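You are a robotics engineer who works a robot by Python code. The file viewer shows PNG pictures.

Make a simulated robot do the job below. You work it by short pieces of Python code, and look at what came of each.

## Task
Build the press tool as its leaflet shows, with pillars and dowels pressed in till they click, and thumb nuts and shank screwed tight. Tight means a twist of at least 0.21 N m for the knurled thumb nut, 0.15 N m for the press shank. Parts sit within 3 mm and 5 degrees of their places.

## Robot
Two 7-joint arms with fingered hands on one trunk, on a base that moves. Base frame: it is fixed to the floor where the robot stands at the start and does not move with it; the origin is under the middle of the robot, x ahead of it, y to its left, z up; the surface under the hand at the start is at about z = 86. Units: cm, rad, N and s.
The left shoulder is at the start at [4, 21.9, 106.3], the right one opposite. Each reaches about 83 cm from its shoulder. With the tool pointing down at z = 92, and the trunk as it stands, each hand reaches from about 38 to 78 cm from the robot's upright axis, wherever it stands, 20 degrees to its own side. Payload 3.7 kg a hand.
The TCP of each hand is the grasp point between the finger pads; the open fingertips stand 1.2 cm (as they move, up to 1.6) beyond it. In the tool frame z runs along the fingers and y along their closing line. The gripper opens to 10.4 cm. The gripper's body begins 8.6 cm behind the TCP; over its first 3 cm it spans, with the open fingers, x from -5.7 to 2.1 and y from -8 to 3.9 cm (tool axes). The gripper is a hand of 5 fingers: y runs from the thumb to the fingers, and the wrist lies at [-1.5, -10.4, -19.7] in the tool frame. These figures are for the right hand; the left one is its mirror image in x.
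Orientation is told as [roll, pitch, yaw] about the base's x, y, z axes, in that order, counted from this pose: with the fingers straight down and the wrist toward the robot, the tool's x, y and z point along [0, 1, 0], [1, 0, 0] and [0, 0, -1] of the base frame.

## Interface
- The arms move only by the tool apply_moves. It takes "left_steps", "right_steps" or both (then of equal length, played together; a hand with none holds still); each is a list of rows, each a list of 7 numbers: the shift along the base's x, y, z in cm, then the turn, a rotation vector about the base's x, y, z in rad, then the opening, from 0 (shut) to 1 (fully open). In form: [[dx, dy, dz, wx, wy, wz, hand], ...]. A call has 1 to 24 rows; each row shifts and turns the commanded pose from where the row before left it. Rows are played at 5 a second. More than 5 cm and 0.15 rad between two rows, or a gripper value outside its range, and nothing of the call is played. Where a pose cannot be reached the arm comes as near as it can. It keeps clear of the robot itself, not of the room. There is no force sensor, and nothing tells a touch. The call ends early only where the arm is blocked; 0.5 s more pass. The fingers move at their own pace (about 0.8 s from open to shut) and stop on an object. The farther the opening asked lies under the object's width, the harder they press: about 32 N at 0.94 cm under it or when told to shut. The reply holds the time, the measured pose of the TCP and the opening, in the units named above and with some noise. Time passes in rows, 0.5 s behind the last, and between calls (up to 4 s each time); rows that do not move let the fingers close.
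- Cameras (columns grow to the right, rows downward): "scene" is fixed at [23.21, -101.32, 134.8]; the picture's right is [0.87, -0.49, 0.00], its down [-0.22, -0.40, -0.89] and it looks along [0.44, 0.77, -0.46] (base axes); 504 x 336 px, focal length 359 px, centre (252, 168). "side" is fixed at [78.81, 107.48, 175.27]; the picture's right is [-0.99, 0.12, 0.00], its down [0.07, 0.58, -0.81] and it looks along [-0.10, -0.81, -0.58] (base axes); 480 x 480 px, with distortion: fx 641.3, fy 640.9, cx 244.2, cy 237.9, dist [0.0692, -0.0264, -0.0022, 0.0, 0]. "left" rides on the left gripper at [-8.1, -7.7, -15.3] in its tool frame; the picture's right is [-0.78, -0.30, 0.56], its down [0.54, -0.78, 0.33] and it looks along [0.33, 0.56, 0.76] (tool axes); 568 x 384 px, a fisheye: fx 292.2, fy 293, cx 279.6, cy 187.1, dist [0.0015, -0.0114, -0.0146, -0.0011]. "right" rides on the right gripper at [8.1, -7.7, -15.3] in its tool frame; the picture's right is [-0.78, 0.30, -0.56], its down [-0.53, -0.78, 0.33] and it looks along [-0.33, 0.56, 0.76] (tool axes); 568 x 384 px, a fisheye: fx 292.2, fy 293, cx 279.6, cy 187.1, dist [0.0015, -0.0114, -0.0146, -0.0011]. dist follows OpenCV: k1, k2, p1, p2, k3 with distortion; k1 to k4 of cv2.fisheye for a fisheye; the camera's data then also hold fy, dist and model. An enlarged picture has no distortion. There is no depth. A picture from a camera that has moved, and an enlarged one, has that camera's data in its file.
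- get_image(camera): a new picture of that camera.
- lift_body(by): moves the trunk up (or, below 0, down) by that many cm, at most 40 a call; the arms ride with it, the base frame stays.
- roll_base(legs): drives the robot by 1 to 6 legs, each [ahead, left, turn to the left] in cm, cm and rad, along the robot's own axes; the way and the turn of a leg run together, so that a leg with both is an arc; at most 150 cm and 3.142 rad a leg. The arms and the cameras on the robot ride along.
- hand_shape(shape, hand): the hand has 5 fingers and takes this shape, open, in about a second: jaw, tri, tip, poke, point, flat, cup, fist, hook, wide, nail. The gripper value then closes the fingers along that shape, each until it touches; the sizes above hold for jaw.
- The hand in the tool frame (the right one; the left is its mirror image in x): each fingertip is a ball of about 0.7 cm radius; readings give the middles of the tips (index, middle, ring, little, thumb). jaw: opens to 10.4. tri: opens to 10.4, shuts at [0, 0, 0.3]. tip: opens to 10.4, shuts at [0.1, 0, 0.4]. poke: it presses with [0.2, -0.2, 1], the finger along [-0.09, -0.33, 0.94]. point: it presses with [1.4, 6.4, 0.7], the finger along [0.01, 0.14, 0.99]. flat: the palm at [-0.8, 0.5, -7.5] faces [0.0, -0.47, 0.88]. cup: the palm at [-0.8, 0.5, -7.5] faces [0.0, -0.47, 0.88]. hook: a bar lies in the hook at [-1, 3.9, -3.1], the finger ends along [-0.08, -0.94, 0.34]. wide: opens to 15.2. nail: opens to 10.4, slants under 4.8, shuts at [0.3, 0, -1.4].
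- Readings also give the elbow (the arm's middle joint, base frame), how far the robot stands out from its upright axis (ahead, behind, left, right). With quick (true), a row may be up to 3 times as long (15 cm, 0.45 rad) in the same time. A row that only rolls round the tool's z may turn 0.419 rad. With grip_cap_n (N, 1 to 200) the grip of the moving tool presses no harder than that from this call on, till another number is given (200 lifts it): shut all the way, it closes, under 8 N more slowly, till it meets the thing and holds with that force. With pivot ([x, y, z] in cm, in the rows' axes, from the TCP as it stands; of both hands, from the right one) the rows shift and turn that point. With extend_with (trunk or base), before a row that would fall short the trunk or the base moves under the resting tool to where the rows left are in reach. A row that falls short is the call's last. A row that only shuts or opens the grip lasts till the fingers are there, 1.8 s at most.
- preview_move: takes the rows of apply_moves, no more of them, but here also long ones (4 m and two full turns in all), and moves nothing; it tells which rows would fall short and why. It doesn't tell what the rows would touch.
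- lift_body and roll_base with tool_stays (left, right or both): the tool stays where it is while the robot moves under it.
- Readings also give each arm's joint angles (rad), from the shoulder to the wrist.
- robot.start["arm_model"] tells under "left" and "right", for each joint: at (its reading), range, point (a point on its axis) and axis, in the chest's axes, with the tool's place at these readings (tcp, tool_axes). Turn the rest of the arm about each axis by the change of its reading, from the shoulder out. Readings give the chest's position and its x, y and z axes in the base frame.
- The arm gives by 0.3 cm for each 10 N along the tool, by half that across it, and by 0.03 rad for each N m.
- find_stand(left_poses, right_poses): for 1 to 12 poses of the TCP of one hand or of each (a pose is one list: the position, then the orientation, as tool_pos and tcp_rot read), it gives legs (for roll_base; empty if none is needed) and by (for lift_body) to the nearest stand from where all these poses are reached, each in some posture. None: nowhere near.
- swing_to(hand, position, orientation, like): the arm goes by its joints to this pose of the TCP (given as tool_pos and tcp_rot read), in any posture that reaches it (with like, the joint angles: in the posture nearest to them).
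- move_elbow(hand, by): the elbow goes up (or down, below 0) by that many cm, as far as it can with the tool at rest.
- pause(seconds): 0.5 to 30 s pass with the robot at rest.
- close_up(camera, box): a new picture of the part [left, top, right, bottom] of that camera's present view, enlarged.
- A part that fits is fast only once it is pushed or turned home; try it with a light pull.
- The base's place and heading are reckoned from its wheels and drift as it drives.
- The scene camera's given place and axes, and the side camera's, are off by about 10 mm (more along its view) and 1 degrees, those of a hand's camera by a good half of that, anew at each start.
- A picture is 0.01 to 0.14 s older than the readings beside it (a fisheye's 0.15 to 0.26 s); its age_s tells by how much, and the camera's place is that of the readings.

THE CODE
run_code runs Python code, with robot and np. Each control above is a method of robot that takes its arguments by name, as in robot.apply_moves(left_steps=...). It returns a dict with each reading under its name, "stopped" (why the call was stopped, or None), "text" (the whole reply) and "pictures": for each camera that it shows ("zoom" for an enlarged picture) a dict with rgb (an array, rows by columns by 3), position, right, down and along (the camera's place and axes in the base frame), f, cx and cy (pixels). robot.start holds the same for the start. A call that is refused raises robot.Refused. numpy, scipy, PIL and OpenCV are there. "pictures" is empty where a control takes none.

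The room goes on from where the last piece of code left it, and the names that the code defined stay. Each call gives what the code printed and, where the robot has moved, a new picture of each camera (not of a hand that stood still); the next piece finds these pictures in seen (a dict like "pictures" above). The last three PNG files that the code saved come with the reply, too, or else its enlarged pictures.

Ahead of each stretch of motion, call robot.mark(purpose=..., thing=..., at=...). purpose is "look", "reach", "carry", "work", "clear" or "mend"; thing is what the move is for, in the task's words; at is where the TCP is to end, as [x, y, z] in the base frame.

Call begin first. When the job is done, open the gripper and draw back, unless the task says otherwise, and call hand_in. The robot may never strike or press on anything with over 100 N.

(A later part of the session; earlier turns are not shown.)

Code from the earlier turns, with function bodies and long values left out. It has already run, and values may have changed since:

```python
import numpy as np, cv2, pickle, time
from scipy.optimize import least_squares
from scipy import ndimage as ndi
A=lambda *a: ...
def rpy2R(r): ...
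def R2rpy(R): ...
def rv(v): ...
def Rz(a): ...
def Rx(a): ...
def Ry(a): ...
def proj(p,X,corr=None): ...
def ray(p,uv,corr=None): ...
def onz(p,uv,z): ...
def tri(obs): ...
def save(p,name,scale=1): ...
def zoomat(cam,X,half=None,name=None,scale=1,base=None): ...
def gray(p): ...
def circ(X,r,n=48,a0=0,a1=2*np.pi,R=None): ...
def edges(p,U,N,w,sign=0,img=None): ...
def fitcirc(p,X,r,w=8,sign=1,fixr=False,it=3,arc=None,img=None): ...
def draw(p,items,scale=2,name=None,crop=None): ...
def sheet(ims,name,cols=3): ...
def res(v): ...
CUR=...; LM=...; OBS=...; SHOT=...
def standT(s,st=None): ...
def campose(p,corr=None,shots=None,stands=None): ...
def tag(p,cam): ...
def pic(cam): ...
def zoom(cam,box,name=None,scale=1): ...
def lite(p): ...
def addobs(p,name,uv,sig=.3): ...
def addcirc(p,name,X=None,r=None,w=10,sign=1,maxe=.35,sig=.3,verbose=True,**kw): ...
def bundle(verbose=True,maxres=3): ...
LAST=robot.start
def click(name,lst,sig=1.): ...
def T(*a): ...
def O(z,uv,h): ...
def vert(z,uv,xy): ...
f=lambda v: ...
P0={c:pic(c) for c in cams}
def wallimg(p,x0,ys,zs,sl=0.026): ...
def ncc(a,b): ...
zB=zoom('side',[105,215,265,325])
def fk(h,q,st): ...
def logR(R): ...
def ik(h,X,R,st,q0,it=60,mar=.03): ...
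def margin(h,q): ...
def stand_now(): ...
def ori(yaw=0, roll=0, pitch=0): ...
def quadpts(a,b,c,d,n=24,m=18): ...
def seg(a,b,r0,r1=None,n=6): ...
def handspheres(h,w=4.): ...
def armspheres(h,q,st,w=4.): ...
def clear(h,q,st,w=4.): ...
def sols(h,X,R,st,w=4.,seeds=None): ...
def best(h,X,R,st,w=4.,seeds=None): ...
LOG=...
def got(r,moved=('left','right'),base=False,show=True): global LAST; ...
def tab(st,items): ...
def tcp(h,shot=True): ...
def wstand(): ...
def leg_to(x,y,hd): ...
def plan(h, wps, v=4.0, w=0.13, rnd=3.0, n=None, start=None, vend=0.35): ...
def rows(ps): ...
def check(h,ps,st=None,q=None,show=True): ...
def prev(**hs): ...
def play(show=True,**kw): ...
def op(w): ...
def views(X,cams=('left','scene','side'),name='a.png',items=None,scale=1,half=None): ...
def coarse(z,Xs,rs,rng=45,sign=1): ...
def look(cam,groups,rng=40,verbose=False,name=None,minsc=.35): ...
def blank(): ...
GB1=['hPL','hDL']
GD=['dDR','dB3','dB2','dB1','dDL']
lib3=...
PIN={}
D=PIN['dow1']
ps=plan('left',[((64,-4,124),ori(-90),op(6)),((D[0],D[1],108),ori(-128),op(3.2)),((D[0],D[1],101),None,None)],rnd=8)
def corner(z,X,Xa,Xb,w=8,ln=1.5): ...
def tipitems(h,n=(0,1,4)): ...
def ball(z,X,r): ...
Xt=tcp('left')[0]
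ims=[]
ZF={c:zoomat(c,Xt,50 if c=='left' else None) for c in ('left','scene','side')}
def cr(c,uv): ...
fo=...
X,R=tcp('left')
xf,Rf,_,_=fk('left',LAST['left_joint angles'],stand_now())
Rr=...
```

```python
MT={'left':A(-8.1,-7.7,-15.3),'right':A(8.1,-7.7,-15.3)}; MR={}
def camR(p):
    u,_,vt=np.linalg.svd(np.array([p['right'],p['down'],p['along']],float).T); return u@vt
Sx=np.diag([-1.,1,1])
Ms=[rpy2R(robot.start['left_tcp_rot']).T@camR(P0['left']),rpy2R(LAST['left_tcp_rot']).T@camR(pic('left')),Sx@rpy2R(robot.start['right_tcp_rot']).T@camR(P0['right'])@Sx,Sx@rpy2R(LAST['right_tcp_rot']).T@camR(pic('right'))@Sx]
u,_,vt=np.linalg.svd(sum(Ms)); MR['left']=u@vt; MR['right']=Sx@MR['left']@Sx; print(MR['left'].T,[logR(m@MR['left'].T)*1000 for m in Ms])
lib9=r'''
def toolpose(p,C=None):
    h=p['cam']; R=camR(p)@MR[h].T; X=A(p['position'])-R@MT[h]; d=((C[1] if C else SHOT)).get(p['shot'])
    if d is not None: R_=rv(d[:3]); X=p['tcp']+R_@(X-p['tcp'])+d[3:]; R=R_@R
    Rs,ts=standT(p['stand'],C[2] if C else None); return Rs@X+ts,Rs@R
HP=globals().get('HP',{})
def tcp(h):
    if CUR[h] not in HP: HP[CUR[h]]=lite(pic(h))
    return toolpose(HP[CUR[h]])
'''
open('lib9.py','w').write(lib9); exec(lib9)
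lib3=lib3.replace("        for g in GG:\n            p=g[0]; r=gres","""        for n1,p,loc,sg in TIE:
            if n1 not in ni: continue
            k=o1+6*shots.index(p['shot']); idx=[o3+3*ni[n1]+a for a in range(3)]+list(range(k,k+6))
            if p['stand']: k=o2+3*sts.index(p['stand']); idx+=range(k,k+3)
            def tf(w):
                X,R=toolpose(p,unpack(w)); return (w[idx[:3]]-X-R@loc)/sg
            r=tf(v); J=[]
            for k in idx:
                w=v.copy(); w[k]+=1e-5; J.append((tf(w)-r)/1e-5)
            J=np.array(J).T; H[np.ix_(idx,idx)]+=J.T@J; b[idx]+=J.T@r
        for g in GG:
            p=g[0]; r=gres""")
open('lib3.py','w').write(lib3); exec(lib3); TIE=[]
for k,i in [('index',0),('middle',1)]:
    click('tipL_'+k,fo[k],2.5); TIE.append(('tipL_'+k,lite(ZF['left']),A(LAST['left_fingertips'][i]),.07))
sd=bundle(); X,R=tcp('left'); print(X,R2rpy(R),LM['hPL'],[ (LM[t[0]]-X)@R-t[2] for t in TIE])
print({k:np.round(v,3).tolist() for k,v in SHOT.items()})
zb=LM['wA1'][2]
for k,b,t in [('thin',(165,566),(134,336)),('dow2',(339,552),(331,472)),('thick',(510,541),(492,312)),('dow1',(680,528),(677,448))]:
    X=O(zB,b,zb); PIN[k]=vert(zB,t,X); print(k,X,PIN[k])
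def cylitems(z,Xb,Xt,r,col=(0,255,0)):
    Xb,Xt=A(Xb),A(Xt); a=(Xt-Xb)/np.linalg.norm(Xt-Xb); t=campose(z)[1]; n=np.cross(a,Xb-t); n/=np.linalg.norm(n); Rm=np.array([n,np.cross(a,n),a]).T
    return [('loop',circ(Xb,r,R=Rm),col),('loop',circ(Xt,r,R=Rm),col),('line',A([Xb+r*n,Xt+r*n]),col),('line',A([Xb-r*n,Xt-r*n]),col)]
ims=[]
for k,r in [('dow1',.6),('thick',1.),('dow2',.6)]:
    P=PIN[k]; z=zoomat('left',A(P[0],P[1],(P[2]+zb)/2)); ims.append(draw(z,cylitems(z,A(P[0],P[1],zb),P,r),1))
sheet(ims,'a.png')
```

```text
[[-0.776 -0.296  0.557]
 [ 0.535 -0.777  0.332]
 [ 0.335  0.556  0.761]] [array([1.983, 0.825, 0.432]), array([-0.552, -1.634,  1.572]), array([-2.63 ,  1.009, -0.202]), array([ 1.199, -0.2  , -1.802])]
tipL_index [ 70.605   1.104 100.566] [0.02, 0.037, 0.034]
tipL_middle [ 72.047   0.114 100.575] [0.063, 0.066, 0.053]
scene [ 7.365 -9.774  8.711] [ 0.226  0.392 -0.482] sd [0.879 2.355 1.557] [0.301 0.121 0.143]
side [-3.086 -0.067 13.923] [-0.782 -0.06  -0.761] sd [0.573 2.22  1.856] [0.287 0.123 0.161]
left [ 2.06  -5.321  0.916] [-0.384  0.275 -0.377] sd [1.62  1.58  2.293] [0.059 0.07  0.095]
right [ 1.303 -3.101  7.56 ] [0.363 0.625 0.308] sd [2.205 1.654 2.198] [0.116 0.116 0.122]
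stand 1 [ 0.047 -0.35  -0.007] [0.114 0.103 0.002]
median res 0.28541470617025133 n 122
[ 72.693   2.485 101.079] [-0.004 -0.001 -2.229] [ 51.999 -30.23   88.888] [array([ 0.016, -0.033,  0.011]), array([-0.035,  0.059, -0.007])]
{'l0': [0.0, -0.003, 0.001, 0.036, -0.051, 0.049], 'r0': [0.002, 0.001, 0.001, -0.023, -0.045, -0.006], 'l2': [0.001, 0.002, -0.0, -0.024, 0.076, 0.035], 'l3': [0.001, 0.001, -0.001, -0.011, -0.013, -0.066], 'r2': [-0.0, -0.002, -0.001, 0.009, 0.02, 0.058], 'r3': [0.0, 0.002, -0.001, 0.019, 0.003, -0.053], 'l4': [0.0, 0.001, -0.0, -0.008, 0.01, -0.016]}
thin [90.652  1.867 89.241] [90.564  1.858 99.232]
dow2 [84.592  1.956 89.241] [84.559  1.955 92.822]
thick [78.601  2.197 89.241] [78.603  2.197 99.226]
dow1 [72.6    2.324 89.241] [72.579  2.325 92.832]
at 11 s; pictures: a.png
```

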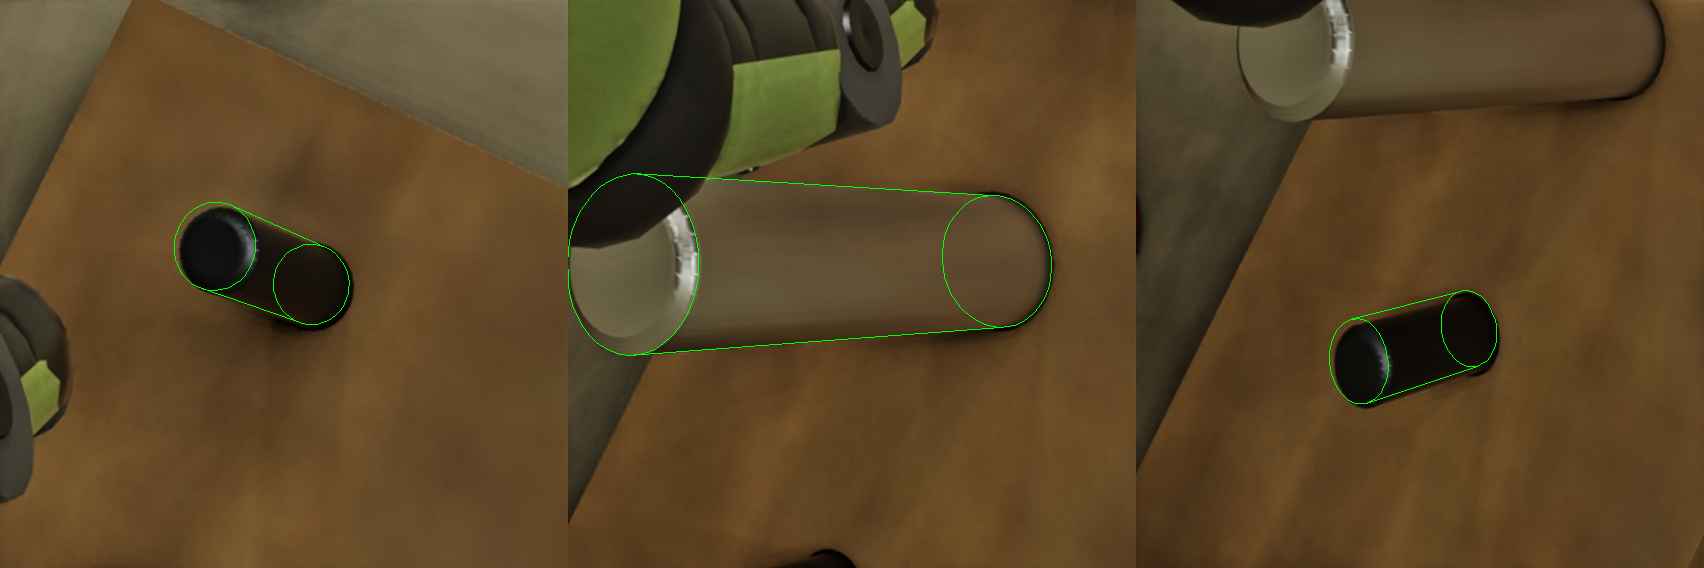

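```python
D=PIN['dow1']; Rg=ori(-128); Xg=A(D[0],D[1],92.2)-Rg@A(0,.17,0)
ps=plan('left',[(Xg+A(0,0,4),Rg,op(3.0)),(Xg,None,None,2.5)],rnd=2); check('left',ps)
play(left=ps); X,R=tcp('left'); print(X-Xg,logR(R@Rg.T))
Z=views(Xg,items=[('x',A([D]))])
```

```text
left 5 rows {'leaf': (3.05, 0), 'wall': (13.53, 0), 'chest': (18.75, 5), 'armz': (106.93, 5), '-err': (-0.02, 5), 'jm': (0.65, 5)} q [ 1.227  1.569 -1.561  1.69   2.216 -1.133 -1.544] elb [ 62.72   31.254 121.493]
t 12.3 stopped None chest [18.84, -0.68, 122.21]
  left [72.66, 2.96, 92.19] [0.0, 0.001, -2.224] w 3.1 q [1.201, 1.567, -1.536, 1.676, 2.224, -1.136, -1.56] elb [61.93, 31.19, 121.53]
  ! ["left joints allow a turn about the tool's z of: [2.094, -0.873]"]
[ 0.186 -0.183 -0.044] [ 0.001 -0.002 -0.001]
at 12 s; pictures: scene, left, side, a.png
```

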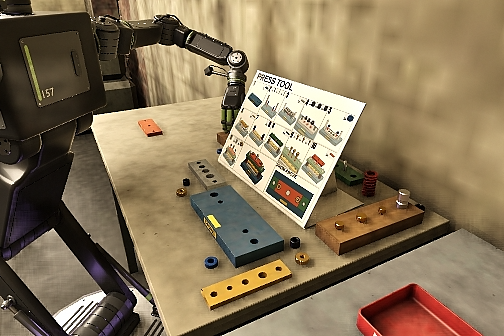

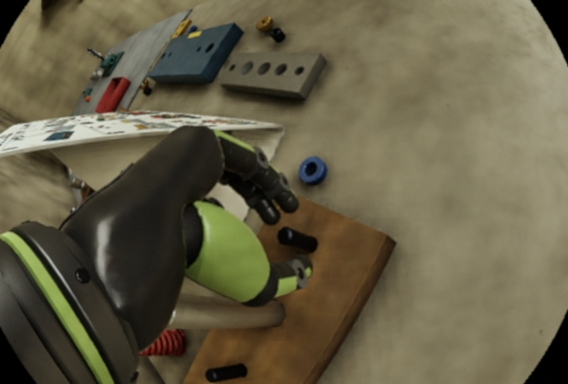

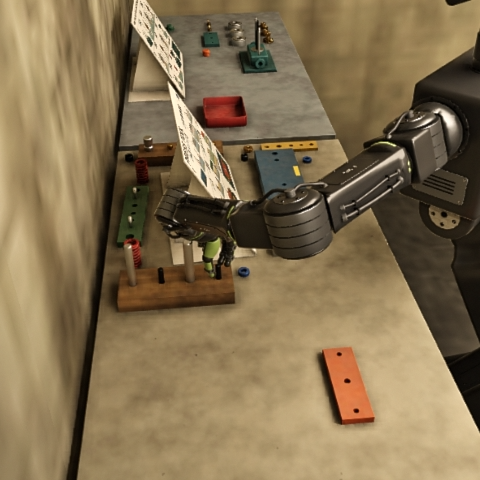

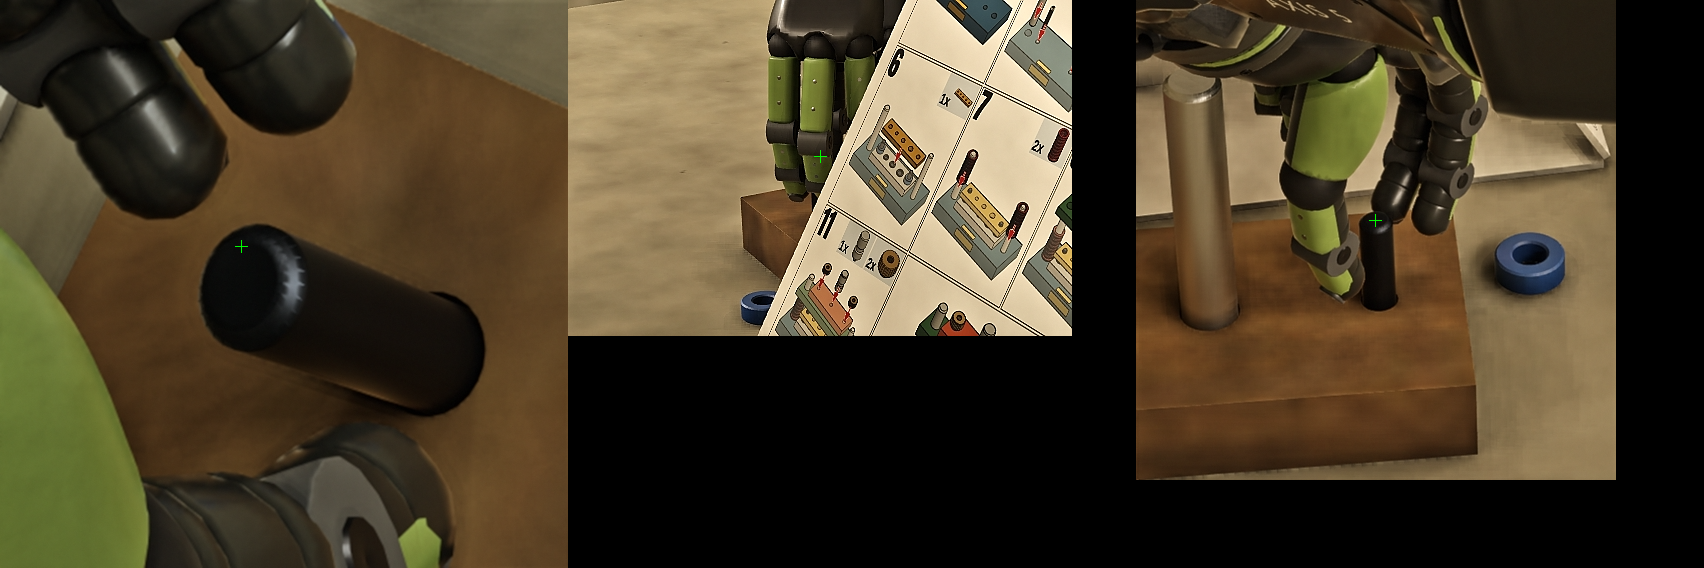

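```python
for i in range(2):
    p=pic('left'); print(p['position'],p['age_s'],p['along'])
print(HP[CUR['left']]['position'],HP['l4']['position'],LOG[-2]['left_tool_pos'],LOG[-1]['left_tool_pos'])
n0=len(OBS)
ims=look('left',[GB1,GD],rng=60)
z=zoomat('left',Xg); ims.append(draw(z,cylitems(z,A(D[0],D[1],zb),D,.6)+[('loop',ball(z,X_,.7),(255,0,0)) for X_ in tipitems('left')],1))
z=zoomat('side',Xg); ims.append(draw(z,[('loop',ball(z,X_,.7),(255,0,0)) for X_ in tipitems('left')],2.3,crop=(120,120,360,360)))
sheet(ims,'a.png',4)
```

```text
[ 70.83  13.79 107.46] 0.258 [-0.072 -0.644 -0.762]
[ 70.83  13.79 107.46] 0.258 [-0.072 -0.644 -0.762]
[ 70.83  13.79 107.46] [ 70.68  13.96 116.42] [72.74, 3.19, 101.07] [72.66, 2.96, 92.19]
left score 0.99 hPL(0.55,0.71) hDL(0.55,0.78)
left score 0.90 dDR(0.47,0.52) dB3(0.47,0.47) dB2(0.46,0.42) dB1(0.46,0.38) dDL(0.46,0.34)
at 12 s; pictures: none, as the robot has not moved
```

View /workdir/runs/start0/a.png

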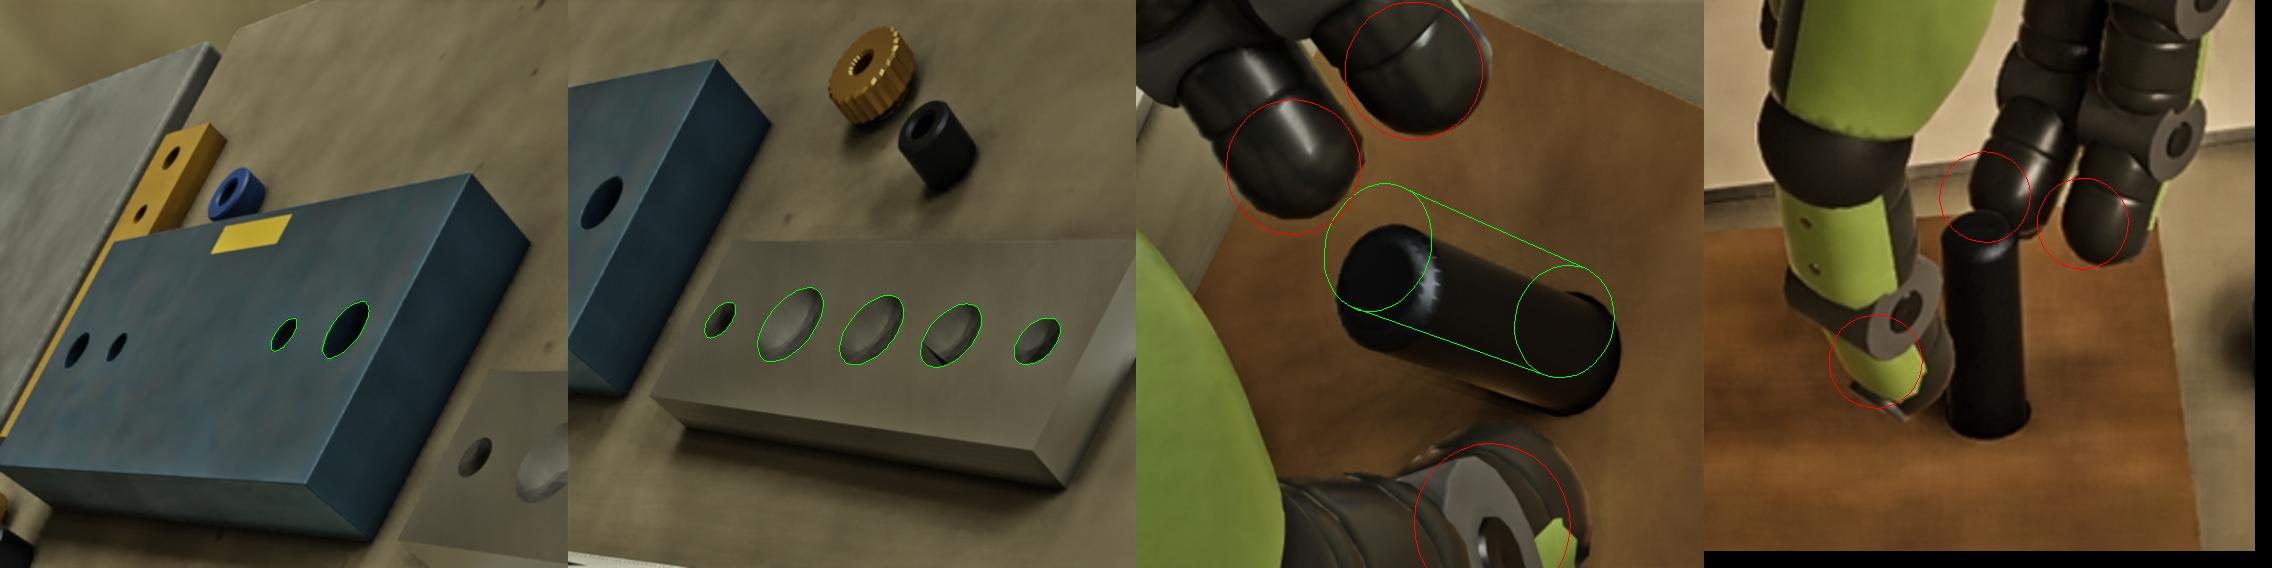

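```python
SSH=A(.004,.004,.004,.15,.15,.15); lib3=lib3.replace("SSH=A(.002,.002,.002,.05,.05,.05)","SSH=A(.004,.004,.004,.15,.15,.15)"); open('lib3.py','w').write(lib3)
sd=bundle(); X,R=tcp('left'); print(X,R2rpy(R),LM['hPL'])
print({k:np.round(v,3).tolist() for k,v in SHOT.items()})
zb=LM['wA1'][2]
for k,b,t in [('thin',(165,566),(134,336)),('dow2',(339,552),(331,472)),('thick',(510,541),(492,312)),('dow1',(680,528),(677,448))]:
    X=O(zB,b,zb); PIN[k]=vert(zB,t,X); print(k,X,PIN[k])
D=PIN['dow1']; ims=[]
z=zoomat('left',Xg); ims.append(draw(z,cylitems(z,A(D[0],D[1],zb),D,.6)+[('loop',ball(z,X_,.7),(255,0,0)) for X_ in tipitems('left')],1))
z=zoomat('side',Xg); ims.append(draw(z,[('loop',ball(z,X_,.7),(255,0,0)) for X_ in tipitems('left')],2.3,crop=(120,120,360,360)))
for k in ['wA1','wA2']:
    z=zoomat('left',LM[k]); ims.append(draw(z,[('x',LM[k])],1))
sheet(ims,'a.png',2)
```

```text
scene [  7.646 -10.84    8.68 ] [ 0.322  0.439 -0.371] sd [0.891 2.932 1.794] [0.357 0.144 0.18 ]
side [-3.429 -0.973 13.63 ] [-0.662 -0.016 -0.856] sd [0.602 2.71  2.199] [0.385 0.157 0.195]
left [ 1.964 -5.726  0.225] [-0.383  0.281 -0.348] sd [2.464 2.247 2.994] [0.069 0.078 0.119]
right [ 1.164 -3.31   6.782] [0.294 0.539 0.361] sd [3.086 2.658 3.132] [0.164 0.169 0.169]
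stand 1 [-0.035 -0.299 -0.007] [0.165 0.164 0.003]
median res 0.23155695360474013 n 129
[72.601  2.32  92.301] [-0.    -0.001 -2.234] [ 52.036 -30.169  88.823]
{'l0': [0.001, -0.002, 0.001, 0.044, -0.027, 0.049], 'r0': [0.002, 0.0, 0.002, -0.064, -0.106, -0.012], 'l2': [0.0, 0.002, 0.0, -0.024, 0.132, 0.008], 'l3': [0.002, -0.0, -0.001, 0.024, -0.038, -0.106], 'r2': [0.0, -0.002, -0.001, 0.013, 0.007, 0.091], 'r3': [0.0, 0.001, -0.001, 0.042, 0.007, -0.094], 'l4': [0.0, 0.001, -0.0, 0.098, 0.049, -0.071], 'l5': [-0.001, 0.003, 0.0, -0.164, -0.02, 0.144]}
thin [90.676  1.968 89.191] [90.584  1.958 99.189]
dow2 [84.613  2.054 89.191] [84.579  2.053 92.774]
thick [78.619  2.292 89.191] [78.618  2.292 99.183]
dow1 [72.615  2.416 89.191] [72.593  2.417 92.784]
at 12 s; pictures: a.png
```

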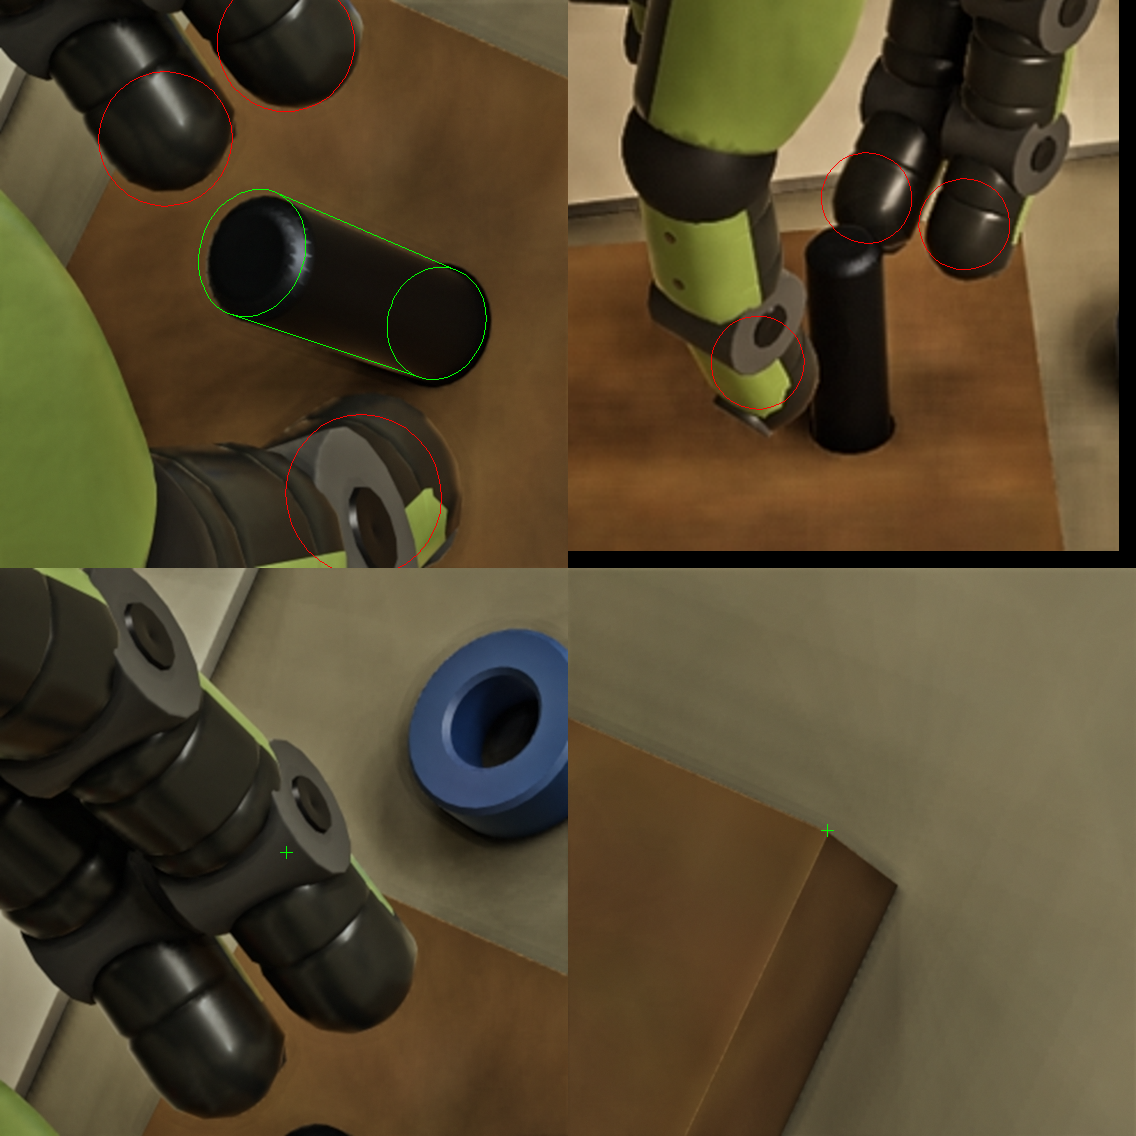

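```python
X,R=tcp('left'); Xg=A(D[0],D[1],92.2)-R@A(0,.12,0); d=Xg-X; print(d)
play(left=[[*map(float,d),0,0,0,op(2.4)],[0,0,0,0,0,0,0.]]); print(LAST['left_fingertips'])
ims=[]
z=zoomat('left',Xg); ims.append(draw(z,cylitems(z,A(D[0],D[1],zb),D,.6)+[('loop',ball(z,X_,.7),(255,0,0)) for X_ in tipitems('left')],1))
z=zoomat('side',Xg); ims.append(draw(z,cylitems(z,A(D[0],D[1],zb),D,.6),2.3,crop=(120,120,360,360)))
sheet(ims,'a.png',2); print(tcp('left')[0])
```

```text
[ 0.067  0.192 -0.101]
t 14.0 stopped None chest [18.84, -0.71, 122.2]
  left [72.69, 3.02, 92.13] [0.002, 0.001, -2.226] w 0.45 q [1.199, 1.571, -1.536, 1.672, 2.227, -1.138, -1.567] elb [61.83, 31.17, 121.76]
  ! ["left joints allow a turn about the tool's z of: [2.094, -0.873]"]
[[-0.9, 0.64, 0.44], [0.79, 0.75, 0.37], [2.53, -0.71, -5.75], [3.53, -0.81, -6.38], [-0.07, -1.05, 0.22]]
[72.902  2.639 92.163]
at 15 s; pictures: scene, left, side, a.png
```

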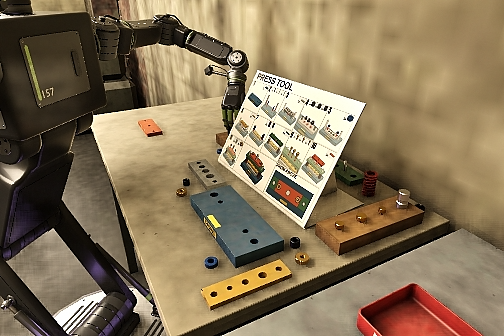

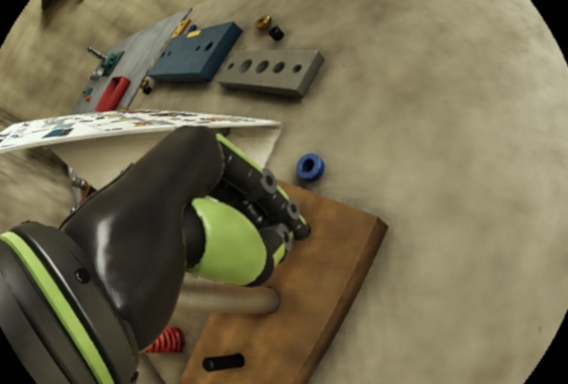

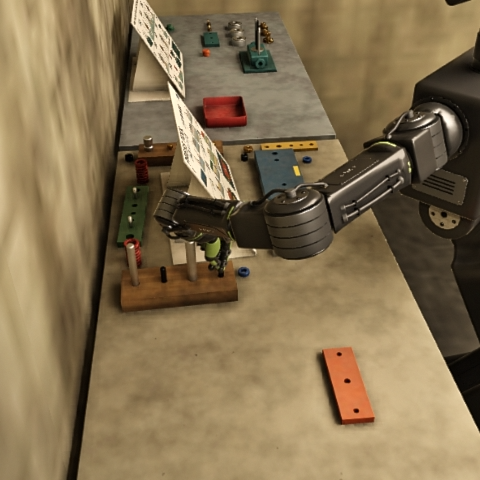

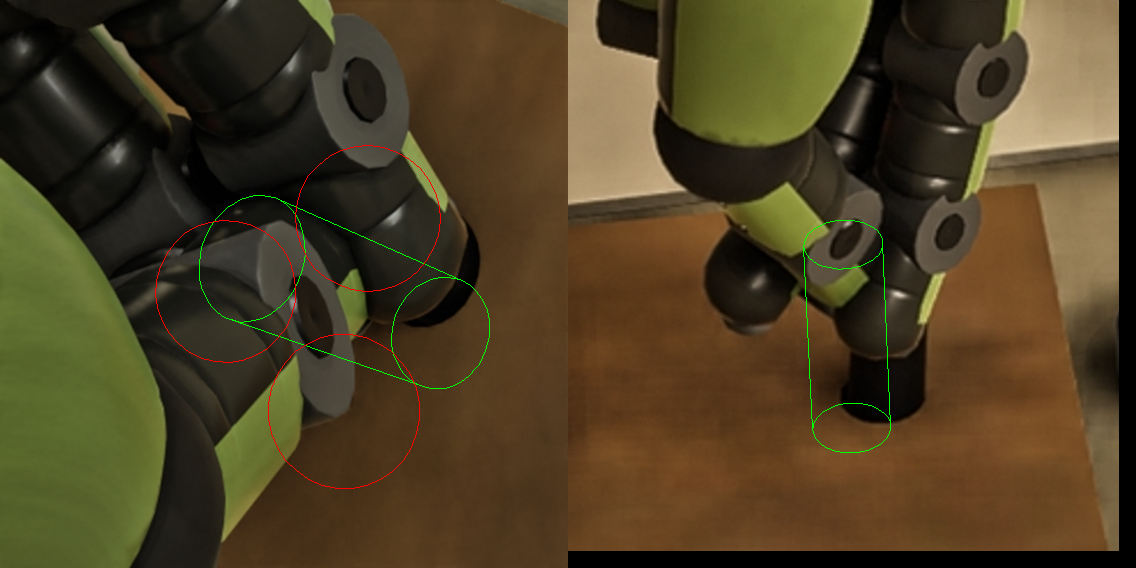

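```python
r=got(robot.pause(seconds=.5)); print(LAST['left_fingertips'])
ims=[]
z=zoomat('left',Xg,55); ims.append(draw(z,[('loop',ball(z,X_,.7),(255,0,0)) for X_ in tipitems('left')],1.5))
z=zoomat('side',Xg); ims.append(draw(z,[('loop',ball(z,X_,.7),(255,0,0)) for X_ in tipitems('left')],3.5,crop=(120,100,360,340)))
z=zoomat('scene',Xg+A(0,0,2)); ims.append(draw(z,[('loop',ball(z,X_,.7),(255,0,0)) for X_ in tipitems('left')],3.5,crop=(130,50,370,290)))
sheet(ims,'a.png',3); print(tcp('left')[0])
```

```text
t 15.7 stopped None chest [18.86, -0.63, 122.21]
  left [72.71, 3.24, 92.07] [0.002, 0.001, -2.224] w 0.0 q [1.199, 1.573, -1.536, 1.67, 2.227, -1.141, -1.567] elb [62.24, 31.47, 122.06]
  right [16.36, -47.73, 133.51] [0.0, 0.0, -0.821] w 10.36 q [2.231, 1.236, -1.114, 1.915, 1.747, -2.011, 0.719] elb [-9.87, -45.28, 130.3]
[[-0.77, -0.06, 0.24], [0.96, -0.85, -0.32], [2.44, -0.45, -6.63], [3.64, -0.55, -7.0], [0.05, 0.43, -0.23]]
[72.931  2.653 92.168]
at 16 s; pictures: scene, side
```

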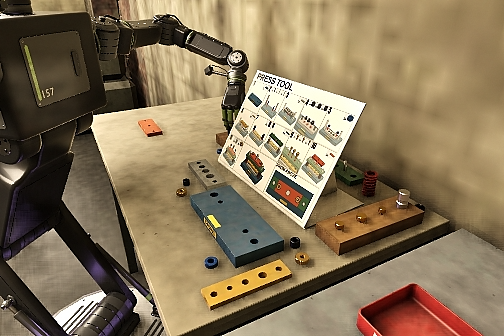

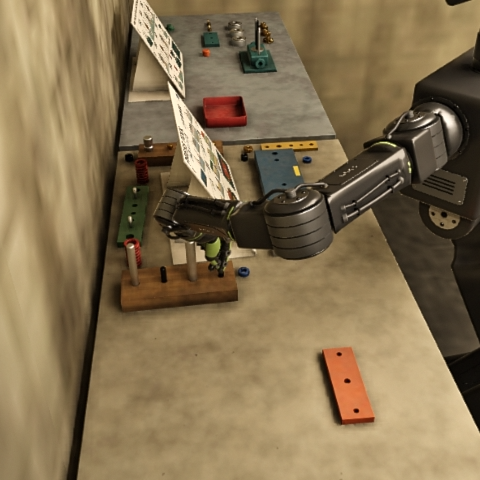

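View /workdir/runs/start0/a.png

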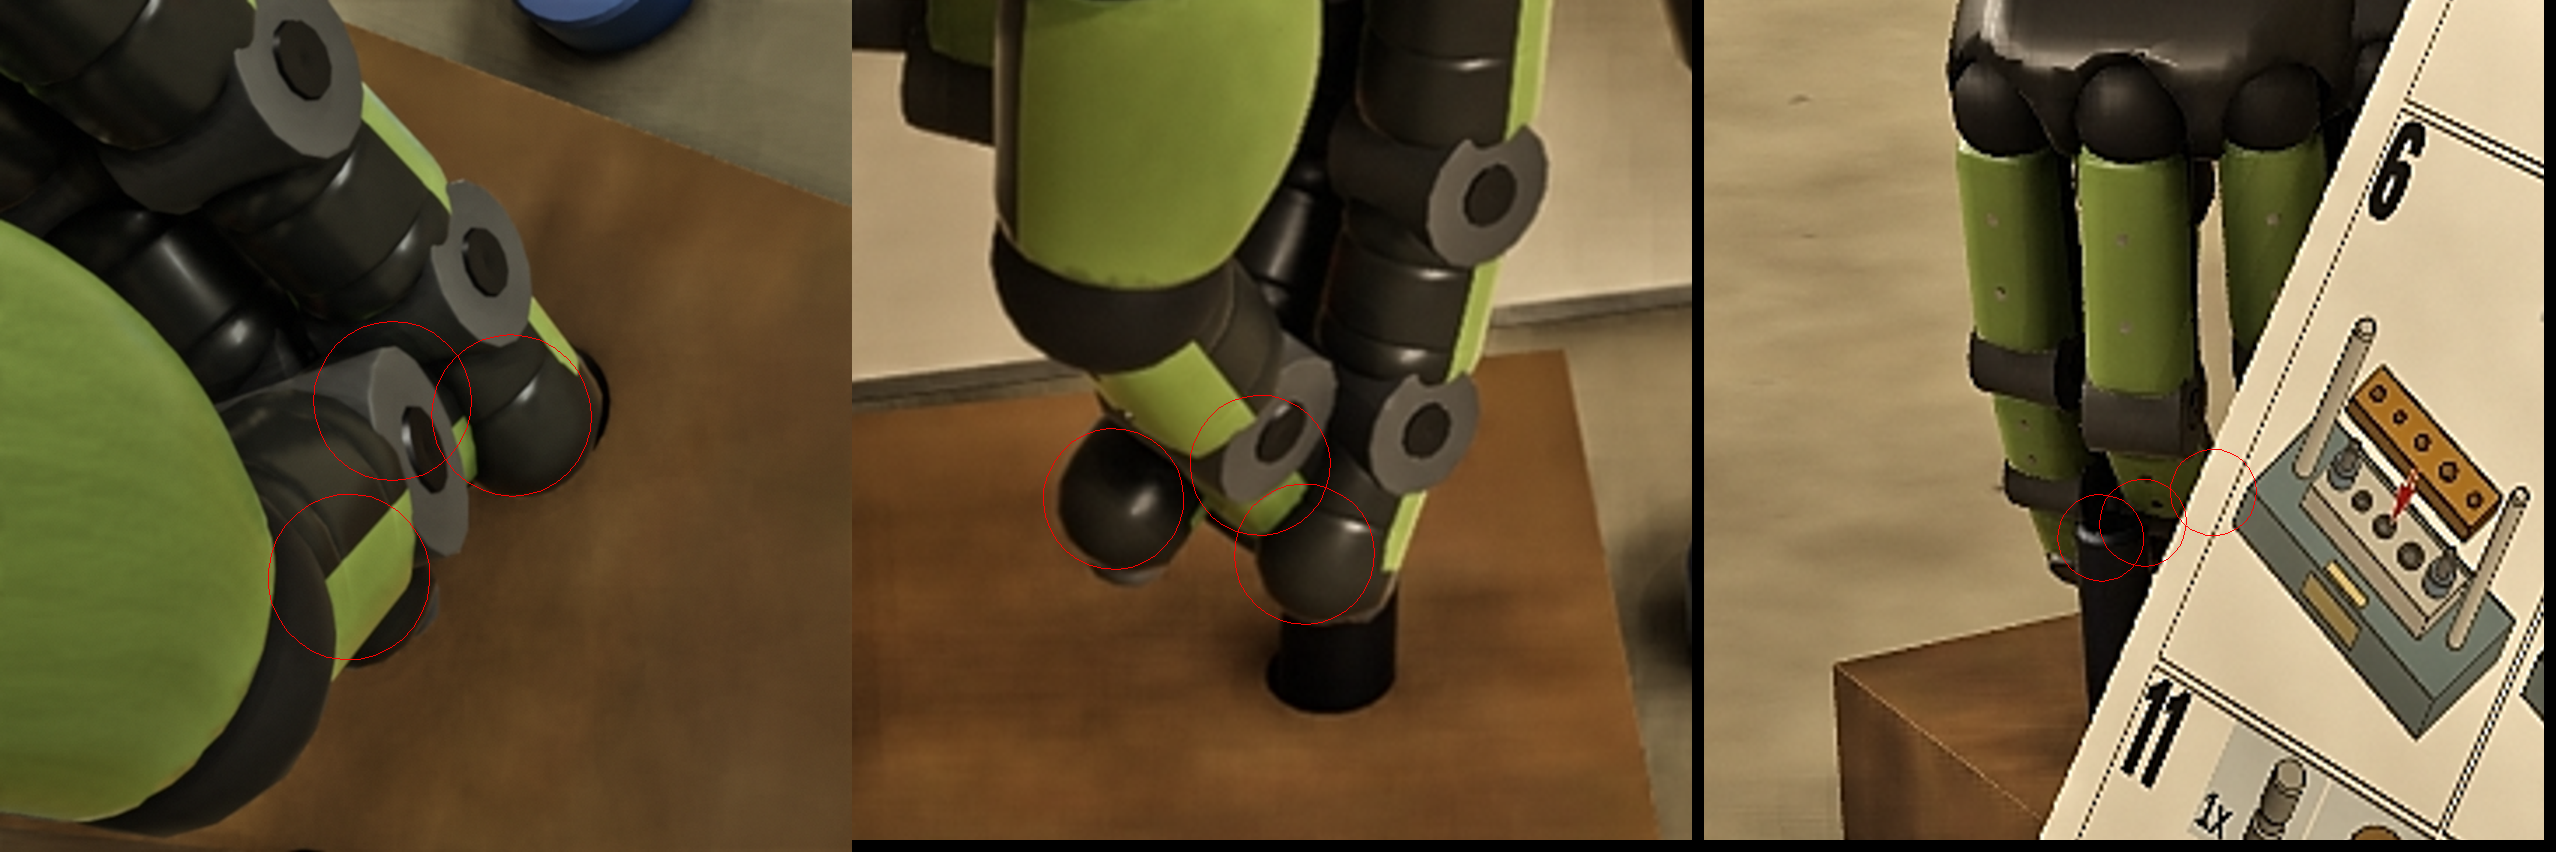

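```python
robot.mark(purpose='mend',thing='dowel',at=[72.6,2.4,95.5])
X,R=tcp('left'); b=-R[:,1]*.25
play(left=[[b[0],b[1],.3,0,0,0,0],[0,0,1.,0,0,0,0],[0,0,1.2,0,0,0,0],[0,0,.6,0,0,0,op(1.5)],[0,0,.2,0,0,0,op(3)],[0,0,0,0,0,0,op(3)]]); print(LAST['left_fingertips'])
ims=look('left',[GB1,GD],rng=60); sd=bundle()
Z=views(A(72.2,2,91.5),cams=('left','side'),scale=1.5); print(tcp('left')[0])
```

```text
t 17.4 stopped None chest [18.83, -0.68, 122.2]
  left [72.86, 3.38, 95.21] [0.0, 0.001, -2.226] w 2.73 q [1.236, 1.602, -1.477, 1.696, 2.217, -1.218, -1.51] elb [61.4, 31.93, 122.26]
  ! ["left joints allow a turn about the tool's z of: [2.094, -1.047]"]
[[-0.91, 2.26, 0.39], [0.78, 2.16, 0.38], [2.51, -0.67, -5.63], [3.6, -0.92, -6.19], [-0.02, -2.25, 0.32]]
left score 0.99 hPL(0.13,-0.02) hDL(0.13,-0.03)
left score 0.91 dDR(0.12,-0.02) dB3(0.12,-0.01) dB2(0.12,-0.00) dB1(0.12,0.00) dDL(0.12,0.00)
scene [  7.732 -10.683   8.726] [ 0.309  0.451 -0.361] sd [0.88  2.898 1.778] [0.354 0.142 0.178]
side [-3.469 -0.872 13.766] [-0.685 -0.013 -0.853] sd [0.596 2.681 2.177] [0.38  0.154 0.194]
left [ 2.209 -5.423  0.361] [-0.39   0.284 -0.337] sd [2.351 2.122 2.915] [0.067 0.077 0.117]
right [ 1.107 -3.314  6.927] [0.283 0.532 0.367] sd [3.068 2.65  3.108] [0.162 0.168 0.168]
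stand 1 [-0.051 -0.295 -0.007] [0.162 0.163 0.002]
median res 0.22693938755086146 n 136
[72.864  2.791 95.319]
at 17 s; pictures: scene, left, side, a.png
```

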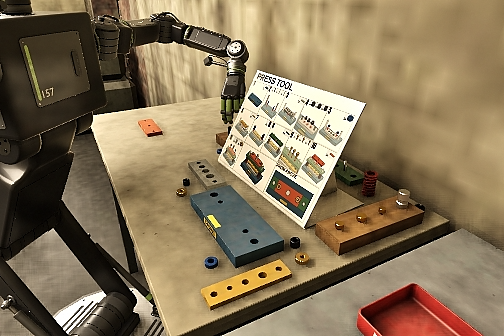

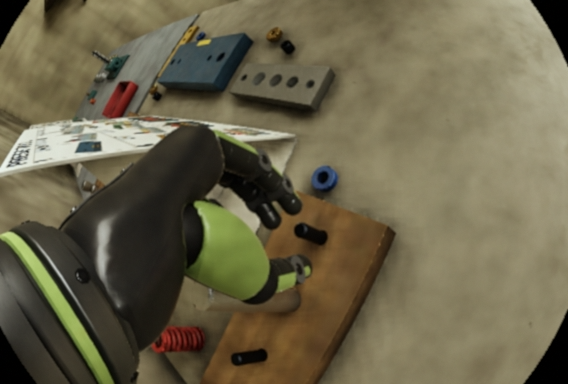

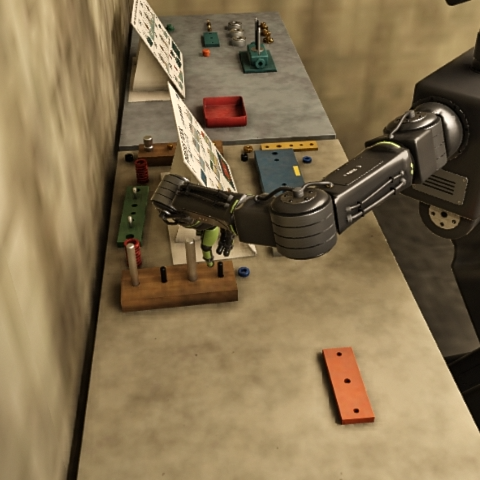

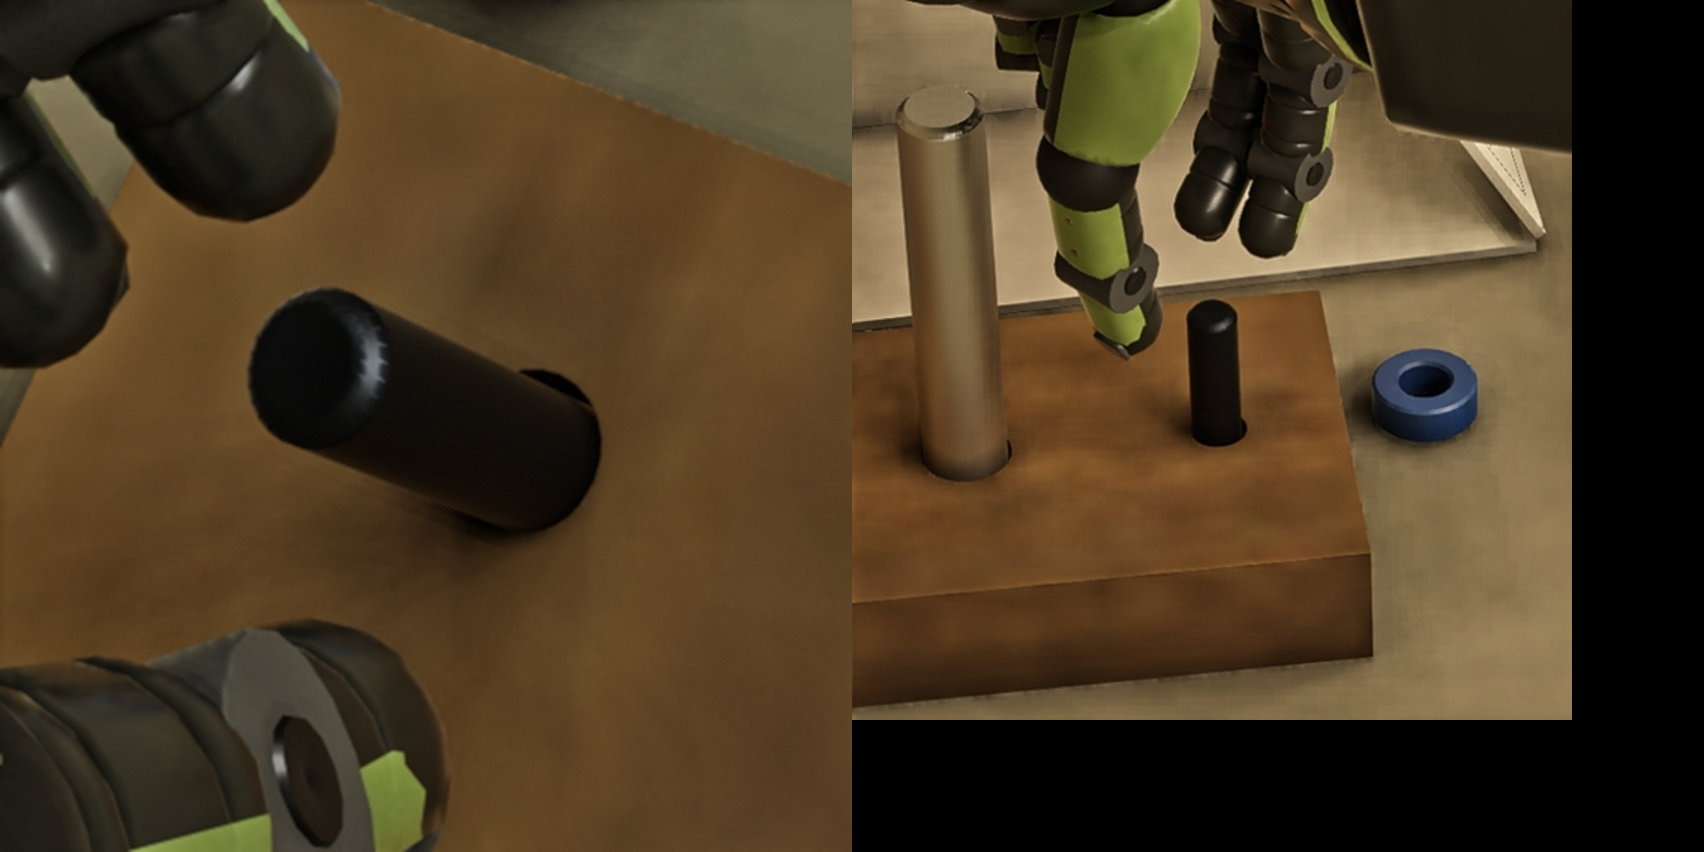

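```python
lib10=r'''
def rgbf(p):
    if 'gc' not in p: p['gc']=ndi.gaussian_filter(p['rgb'].astype(np.float32),(.7,.7,0))
    return p['gc']
def cylcurves(z,X,a,spec):
    # X: a point on the axis, a: unit axis (up); spec items: ('sil',s0,s1,r[,side]) or ('near'|'far'|'all',s,r[,half angle[,centre angle]])
    t=campose(z)[1]; n=np.cross(a,X-t); n/=np.linalg.norm(n); f=np.cross(n,a); d=abs((X-t)@f); f=f*np.sign((X-t)@f); U=[];N=[]
    for it in spec:
        if it[0]=='sil':
            s=np.linspace(it[1],it[2],max(int(abs(it[2]-it[1])*10),6))[:,None]; r=it[3]; k=min(r/d,.9)
            for sg in ((1,-1) if len(it)<5 else (it[4],)):
                P=X+s*a+r*(sg*n*np.sqrt(1-k*k)-f*k); u=proj(z,P); T=proj(z,P+.01*a)-u; U.append(u); N.append(T)
        else:
            ha=np.radians(it[3] if len(it)>3 else (180 if it[0]=='all' else 70)); an=np.linspace(-ha,ha,max(int(ha*16),8))[:,None]+(np.pi if it[0]=='near' else 0)+(np.radians(it[4]) if len(it)>4 else 0)
            P=lambda an:X+it[1]*a+it[2]*(np.cos(an)*f+np.sin(an)*n); u=proj(z,P(an)); U.append(u); N.append(proj(z,P(an+.01))-u)
    U=np.vstack(U); T=np.vstack(N); N=np.stack([T[:,1],-T[:,0]],1); return U,N/np.linalg.norm(N,axis=1,keepdims=True)
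def fitmodel(zs,curves,v0,sig,ws=(14,7,4,3),minst=1.,verbose=True):
    v=A(v0).copy(); v0=A(v0); sig=A(sig)
    for w in ws:
        M=[]
        for i,z in enumerate(zs):
            U,N=curves(i,z,v); H,W=z['rgb'].shape[:2]; k=1 if z['cam'] in('left','right') else .5
            E,st=edges(z,U,N,max(w*k,2.5),img=rgbf(z)); ok=(U[:,0]>3)&(U[:,0]<W-3)&(U[:,1]>3)&(U[:,1]<H-3)&(st>minst); M.append((E,N,ok*np.clip(st/4,.2,1)))
        def f(v):
            return np.concatenate([((curves(i,z,v)[0]-M[i][0])*M[i][1]).sum(1)*M[i][2]/.7 for i,z in enumerate(zs)]+[(v-v0)/sig])
        n=sum(len(m[0]) for m in M)
        def loss(s):
            r=np.empty((3,len(s))); c=max(w/4,1)**2; t=1+s/c; r[0]=c*np.log(t); r[1]=1/t; r[2]=-1/t**2/c; r[0,n:]=s[n:]; r[1,n:]=1; r[2,n:]=0; return r
        s=least_squares(f,v,loss=loss,x_scale=np.minimum(sig,1)); v=s.x
    ims=[]; k=0; info=[]
    for i,z in enumerate(zs):
        U,N=curves(i,z,v); e=np.abs(((U-M[i][0])*M[i][1]).sum(1)); g=(e<1.2)&(M[i][2]>0); info.append('%s %d/%d'%(z['cam'],g.sum(),len(g)))
        ims.append((z,[('pts',U[g],(0,255,0)),('pts',U[~g].reshape(-1,2),(255,0,0))]))
    if verbose: print('fit',v,info)
    return v,ims
def axis(v): a=A(v[3],v[4],1); return a/np.linalg.norm(a)
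def fitcyl(zs,X,specs,a=(0,0,1),sp=(.5,.5,.3),st=.02,**kw):
    if not isinstance(specs[0],list): specs=[specs]*len(zs)
    v,ims=fitmodel(zs,lambda i,z,v:cylcurves(z,v[:3],axis(v),specs[i]),[*X,a[0]/a[2],a[1]/a[2]],[*sp,st,st],**kw)
    return v[:3],axis(v),ims
def showfit(ims,name='a.png',cols=3,size=568,zoomfix=True):
    out=[]
    for z,it in ims:
        U=np.vstack([i[1] if np.shape(i[1])[-1]==2 else proj(z,i[1]).reshape(-1,2) for i in it]); c=(U.min(0)+U.max(0))/2; H,W=z['rgb'].shape[:2]
        hw=min(max((U.max(0)-U.min(0)).max()/2*1.3,70),max(H,W)/2); s=size/(2*hw)
        out.append(draw(z,it,s,crop=(c[0]-hw,c[1]-hw,c[0]+hw,c[1]+hw)))
    sheet(out,name,cols)
'''
open('lib10.py','w').write(lib10); exec(lib10)
zb=LM['wA1'][2]; allim=[]
for k,r,cs in [('dow1',.6,('left','side')),('dow2',.6,('left','side')),('thick',1.,('side',)),('thin',.8,('side',))]:
    P=PIN[k]+A(-.6,-.6,0); H=P[2]-zb; zs=[zoomat(c,P-A(0,0,H/2)) for c in cs]
    X,a,ims=fitcyl(zs,P,[('sil',-.3,-H+.2,r),('far',0,r-.15,60),('near',-H,r,50)],sp=(.5,.5,.02),st=.02 if len(cs)>1 else .003,ws=(30,14,7,4,3)); PIN[k+'_']=X; allim+=ims
showfit(allim)
```

```text
fit [72.182  1.819 92.818  0.004 -0.014] ['left 77/89', 'side 62/89']
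fit [84.122  1.873 92.828  0.022 -0.022] ['left 59/89', 'side 89/89']
fit [78.091  1.791 99.182  0.001 -0.004] ['side 202/217']
fit [90.11   1.731 99.189  0.001 -0.003] ['side 210/219']
at 17 s; pictures: a.png
```

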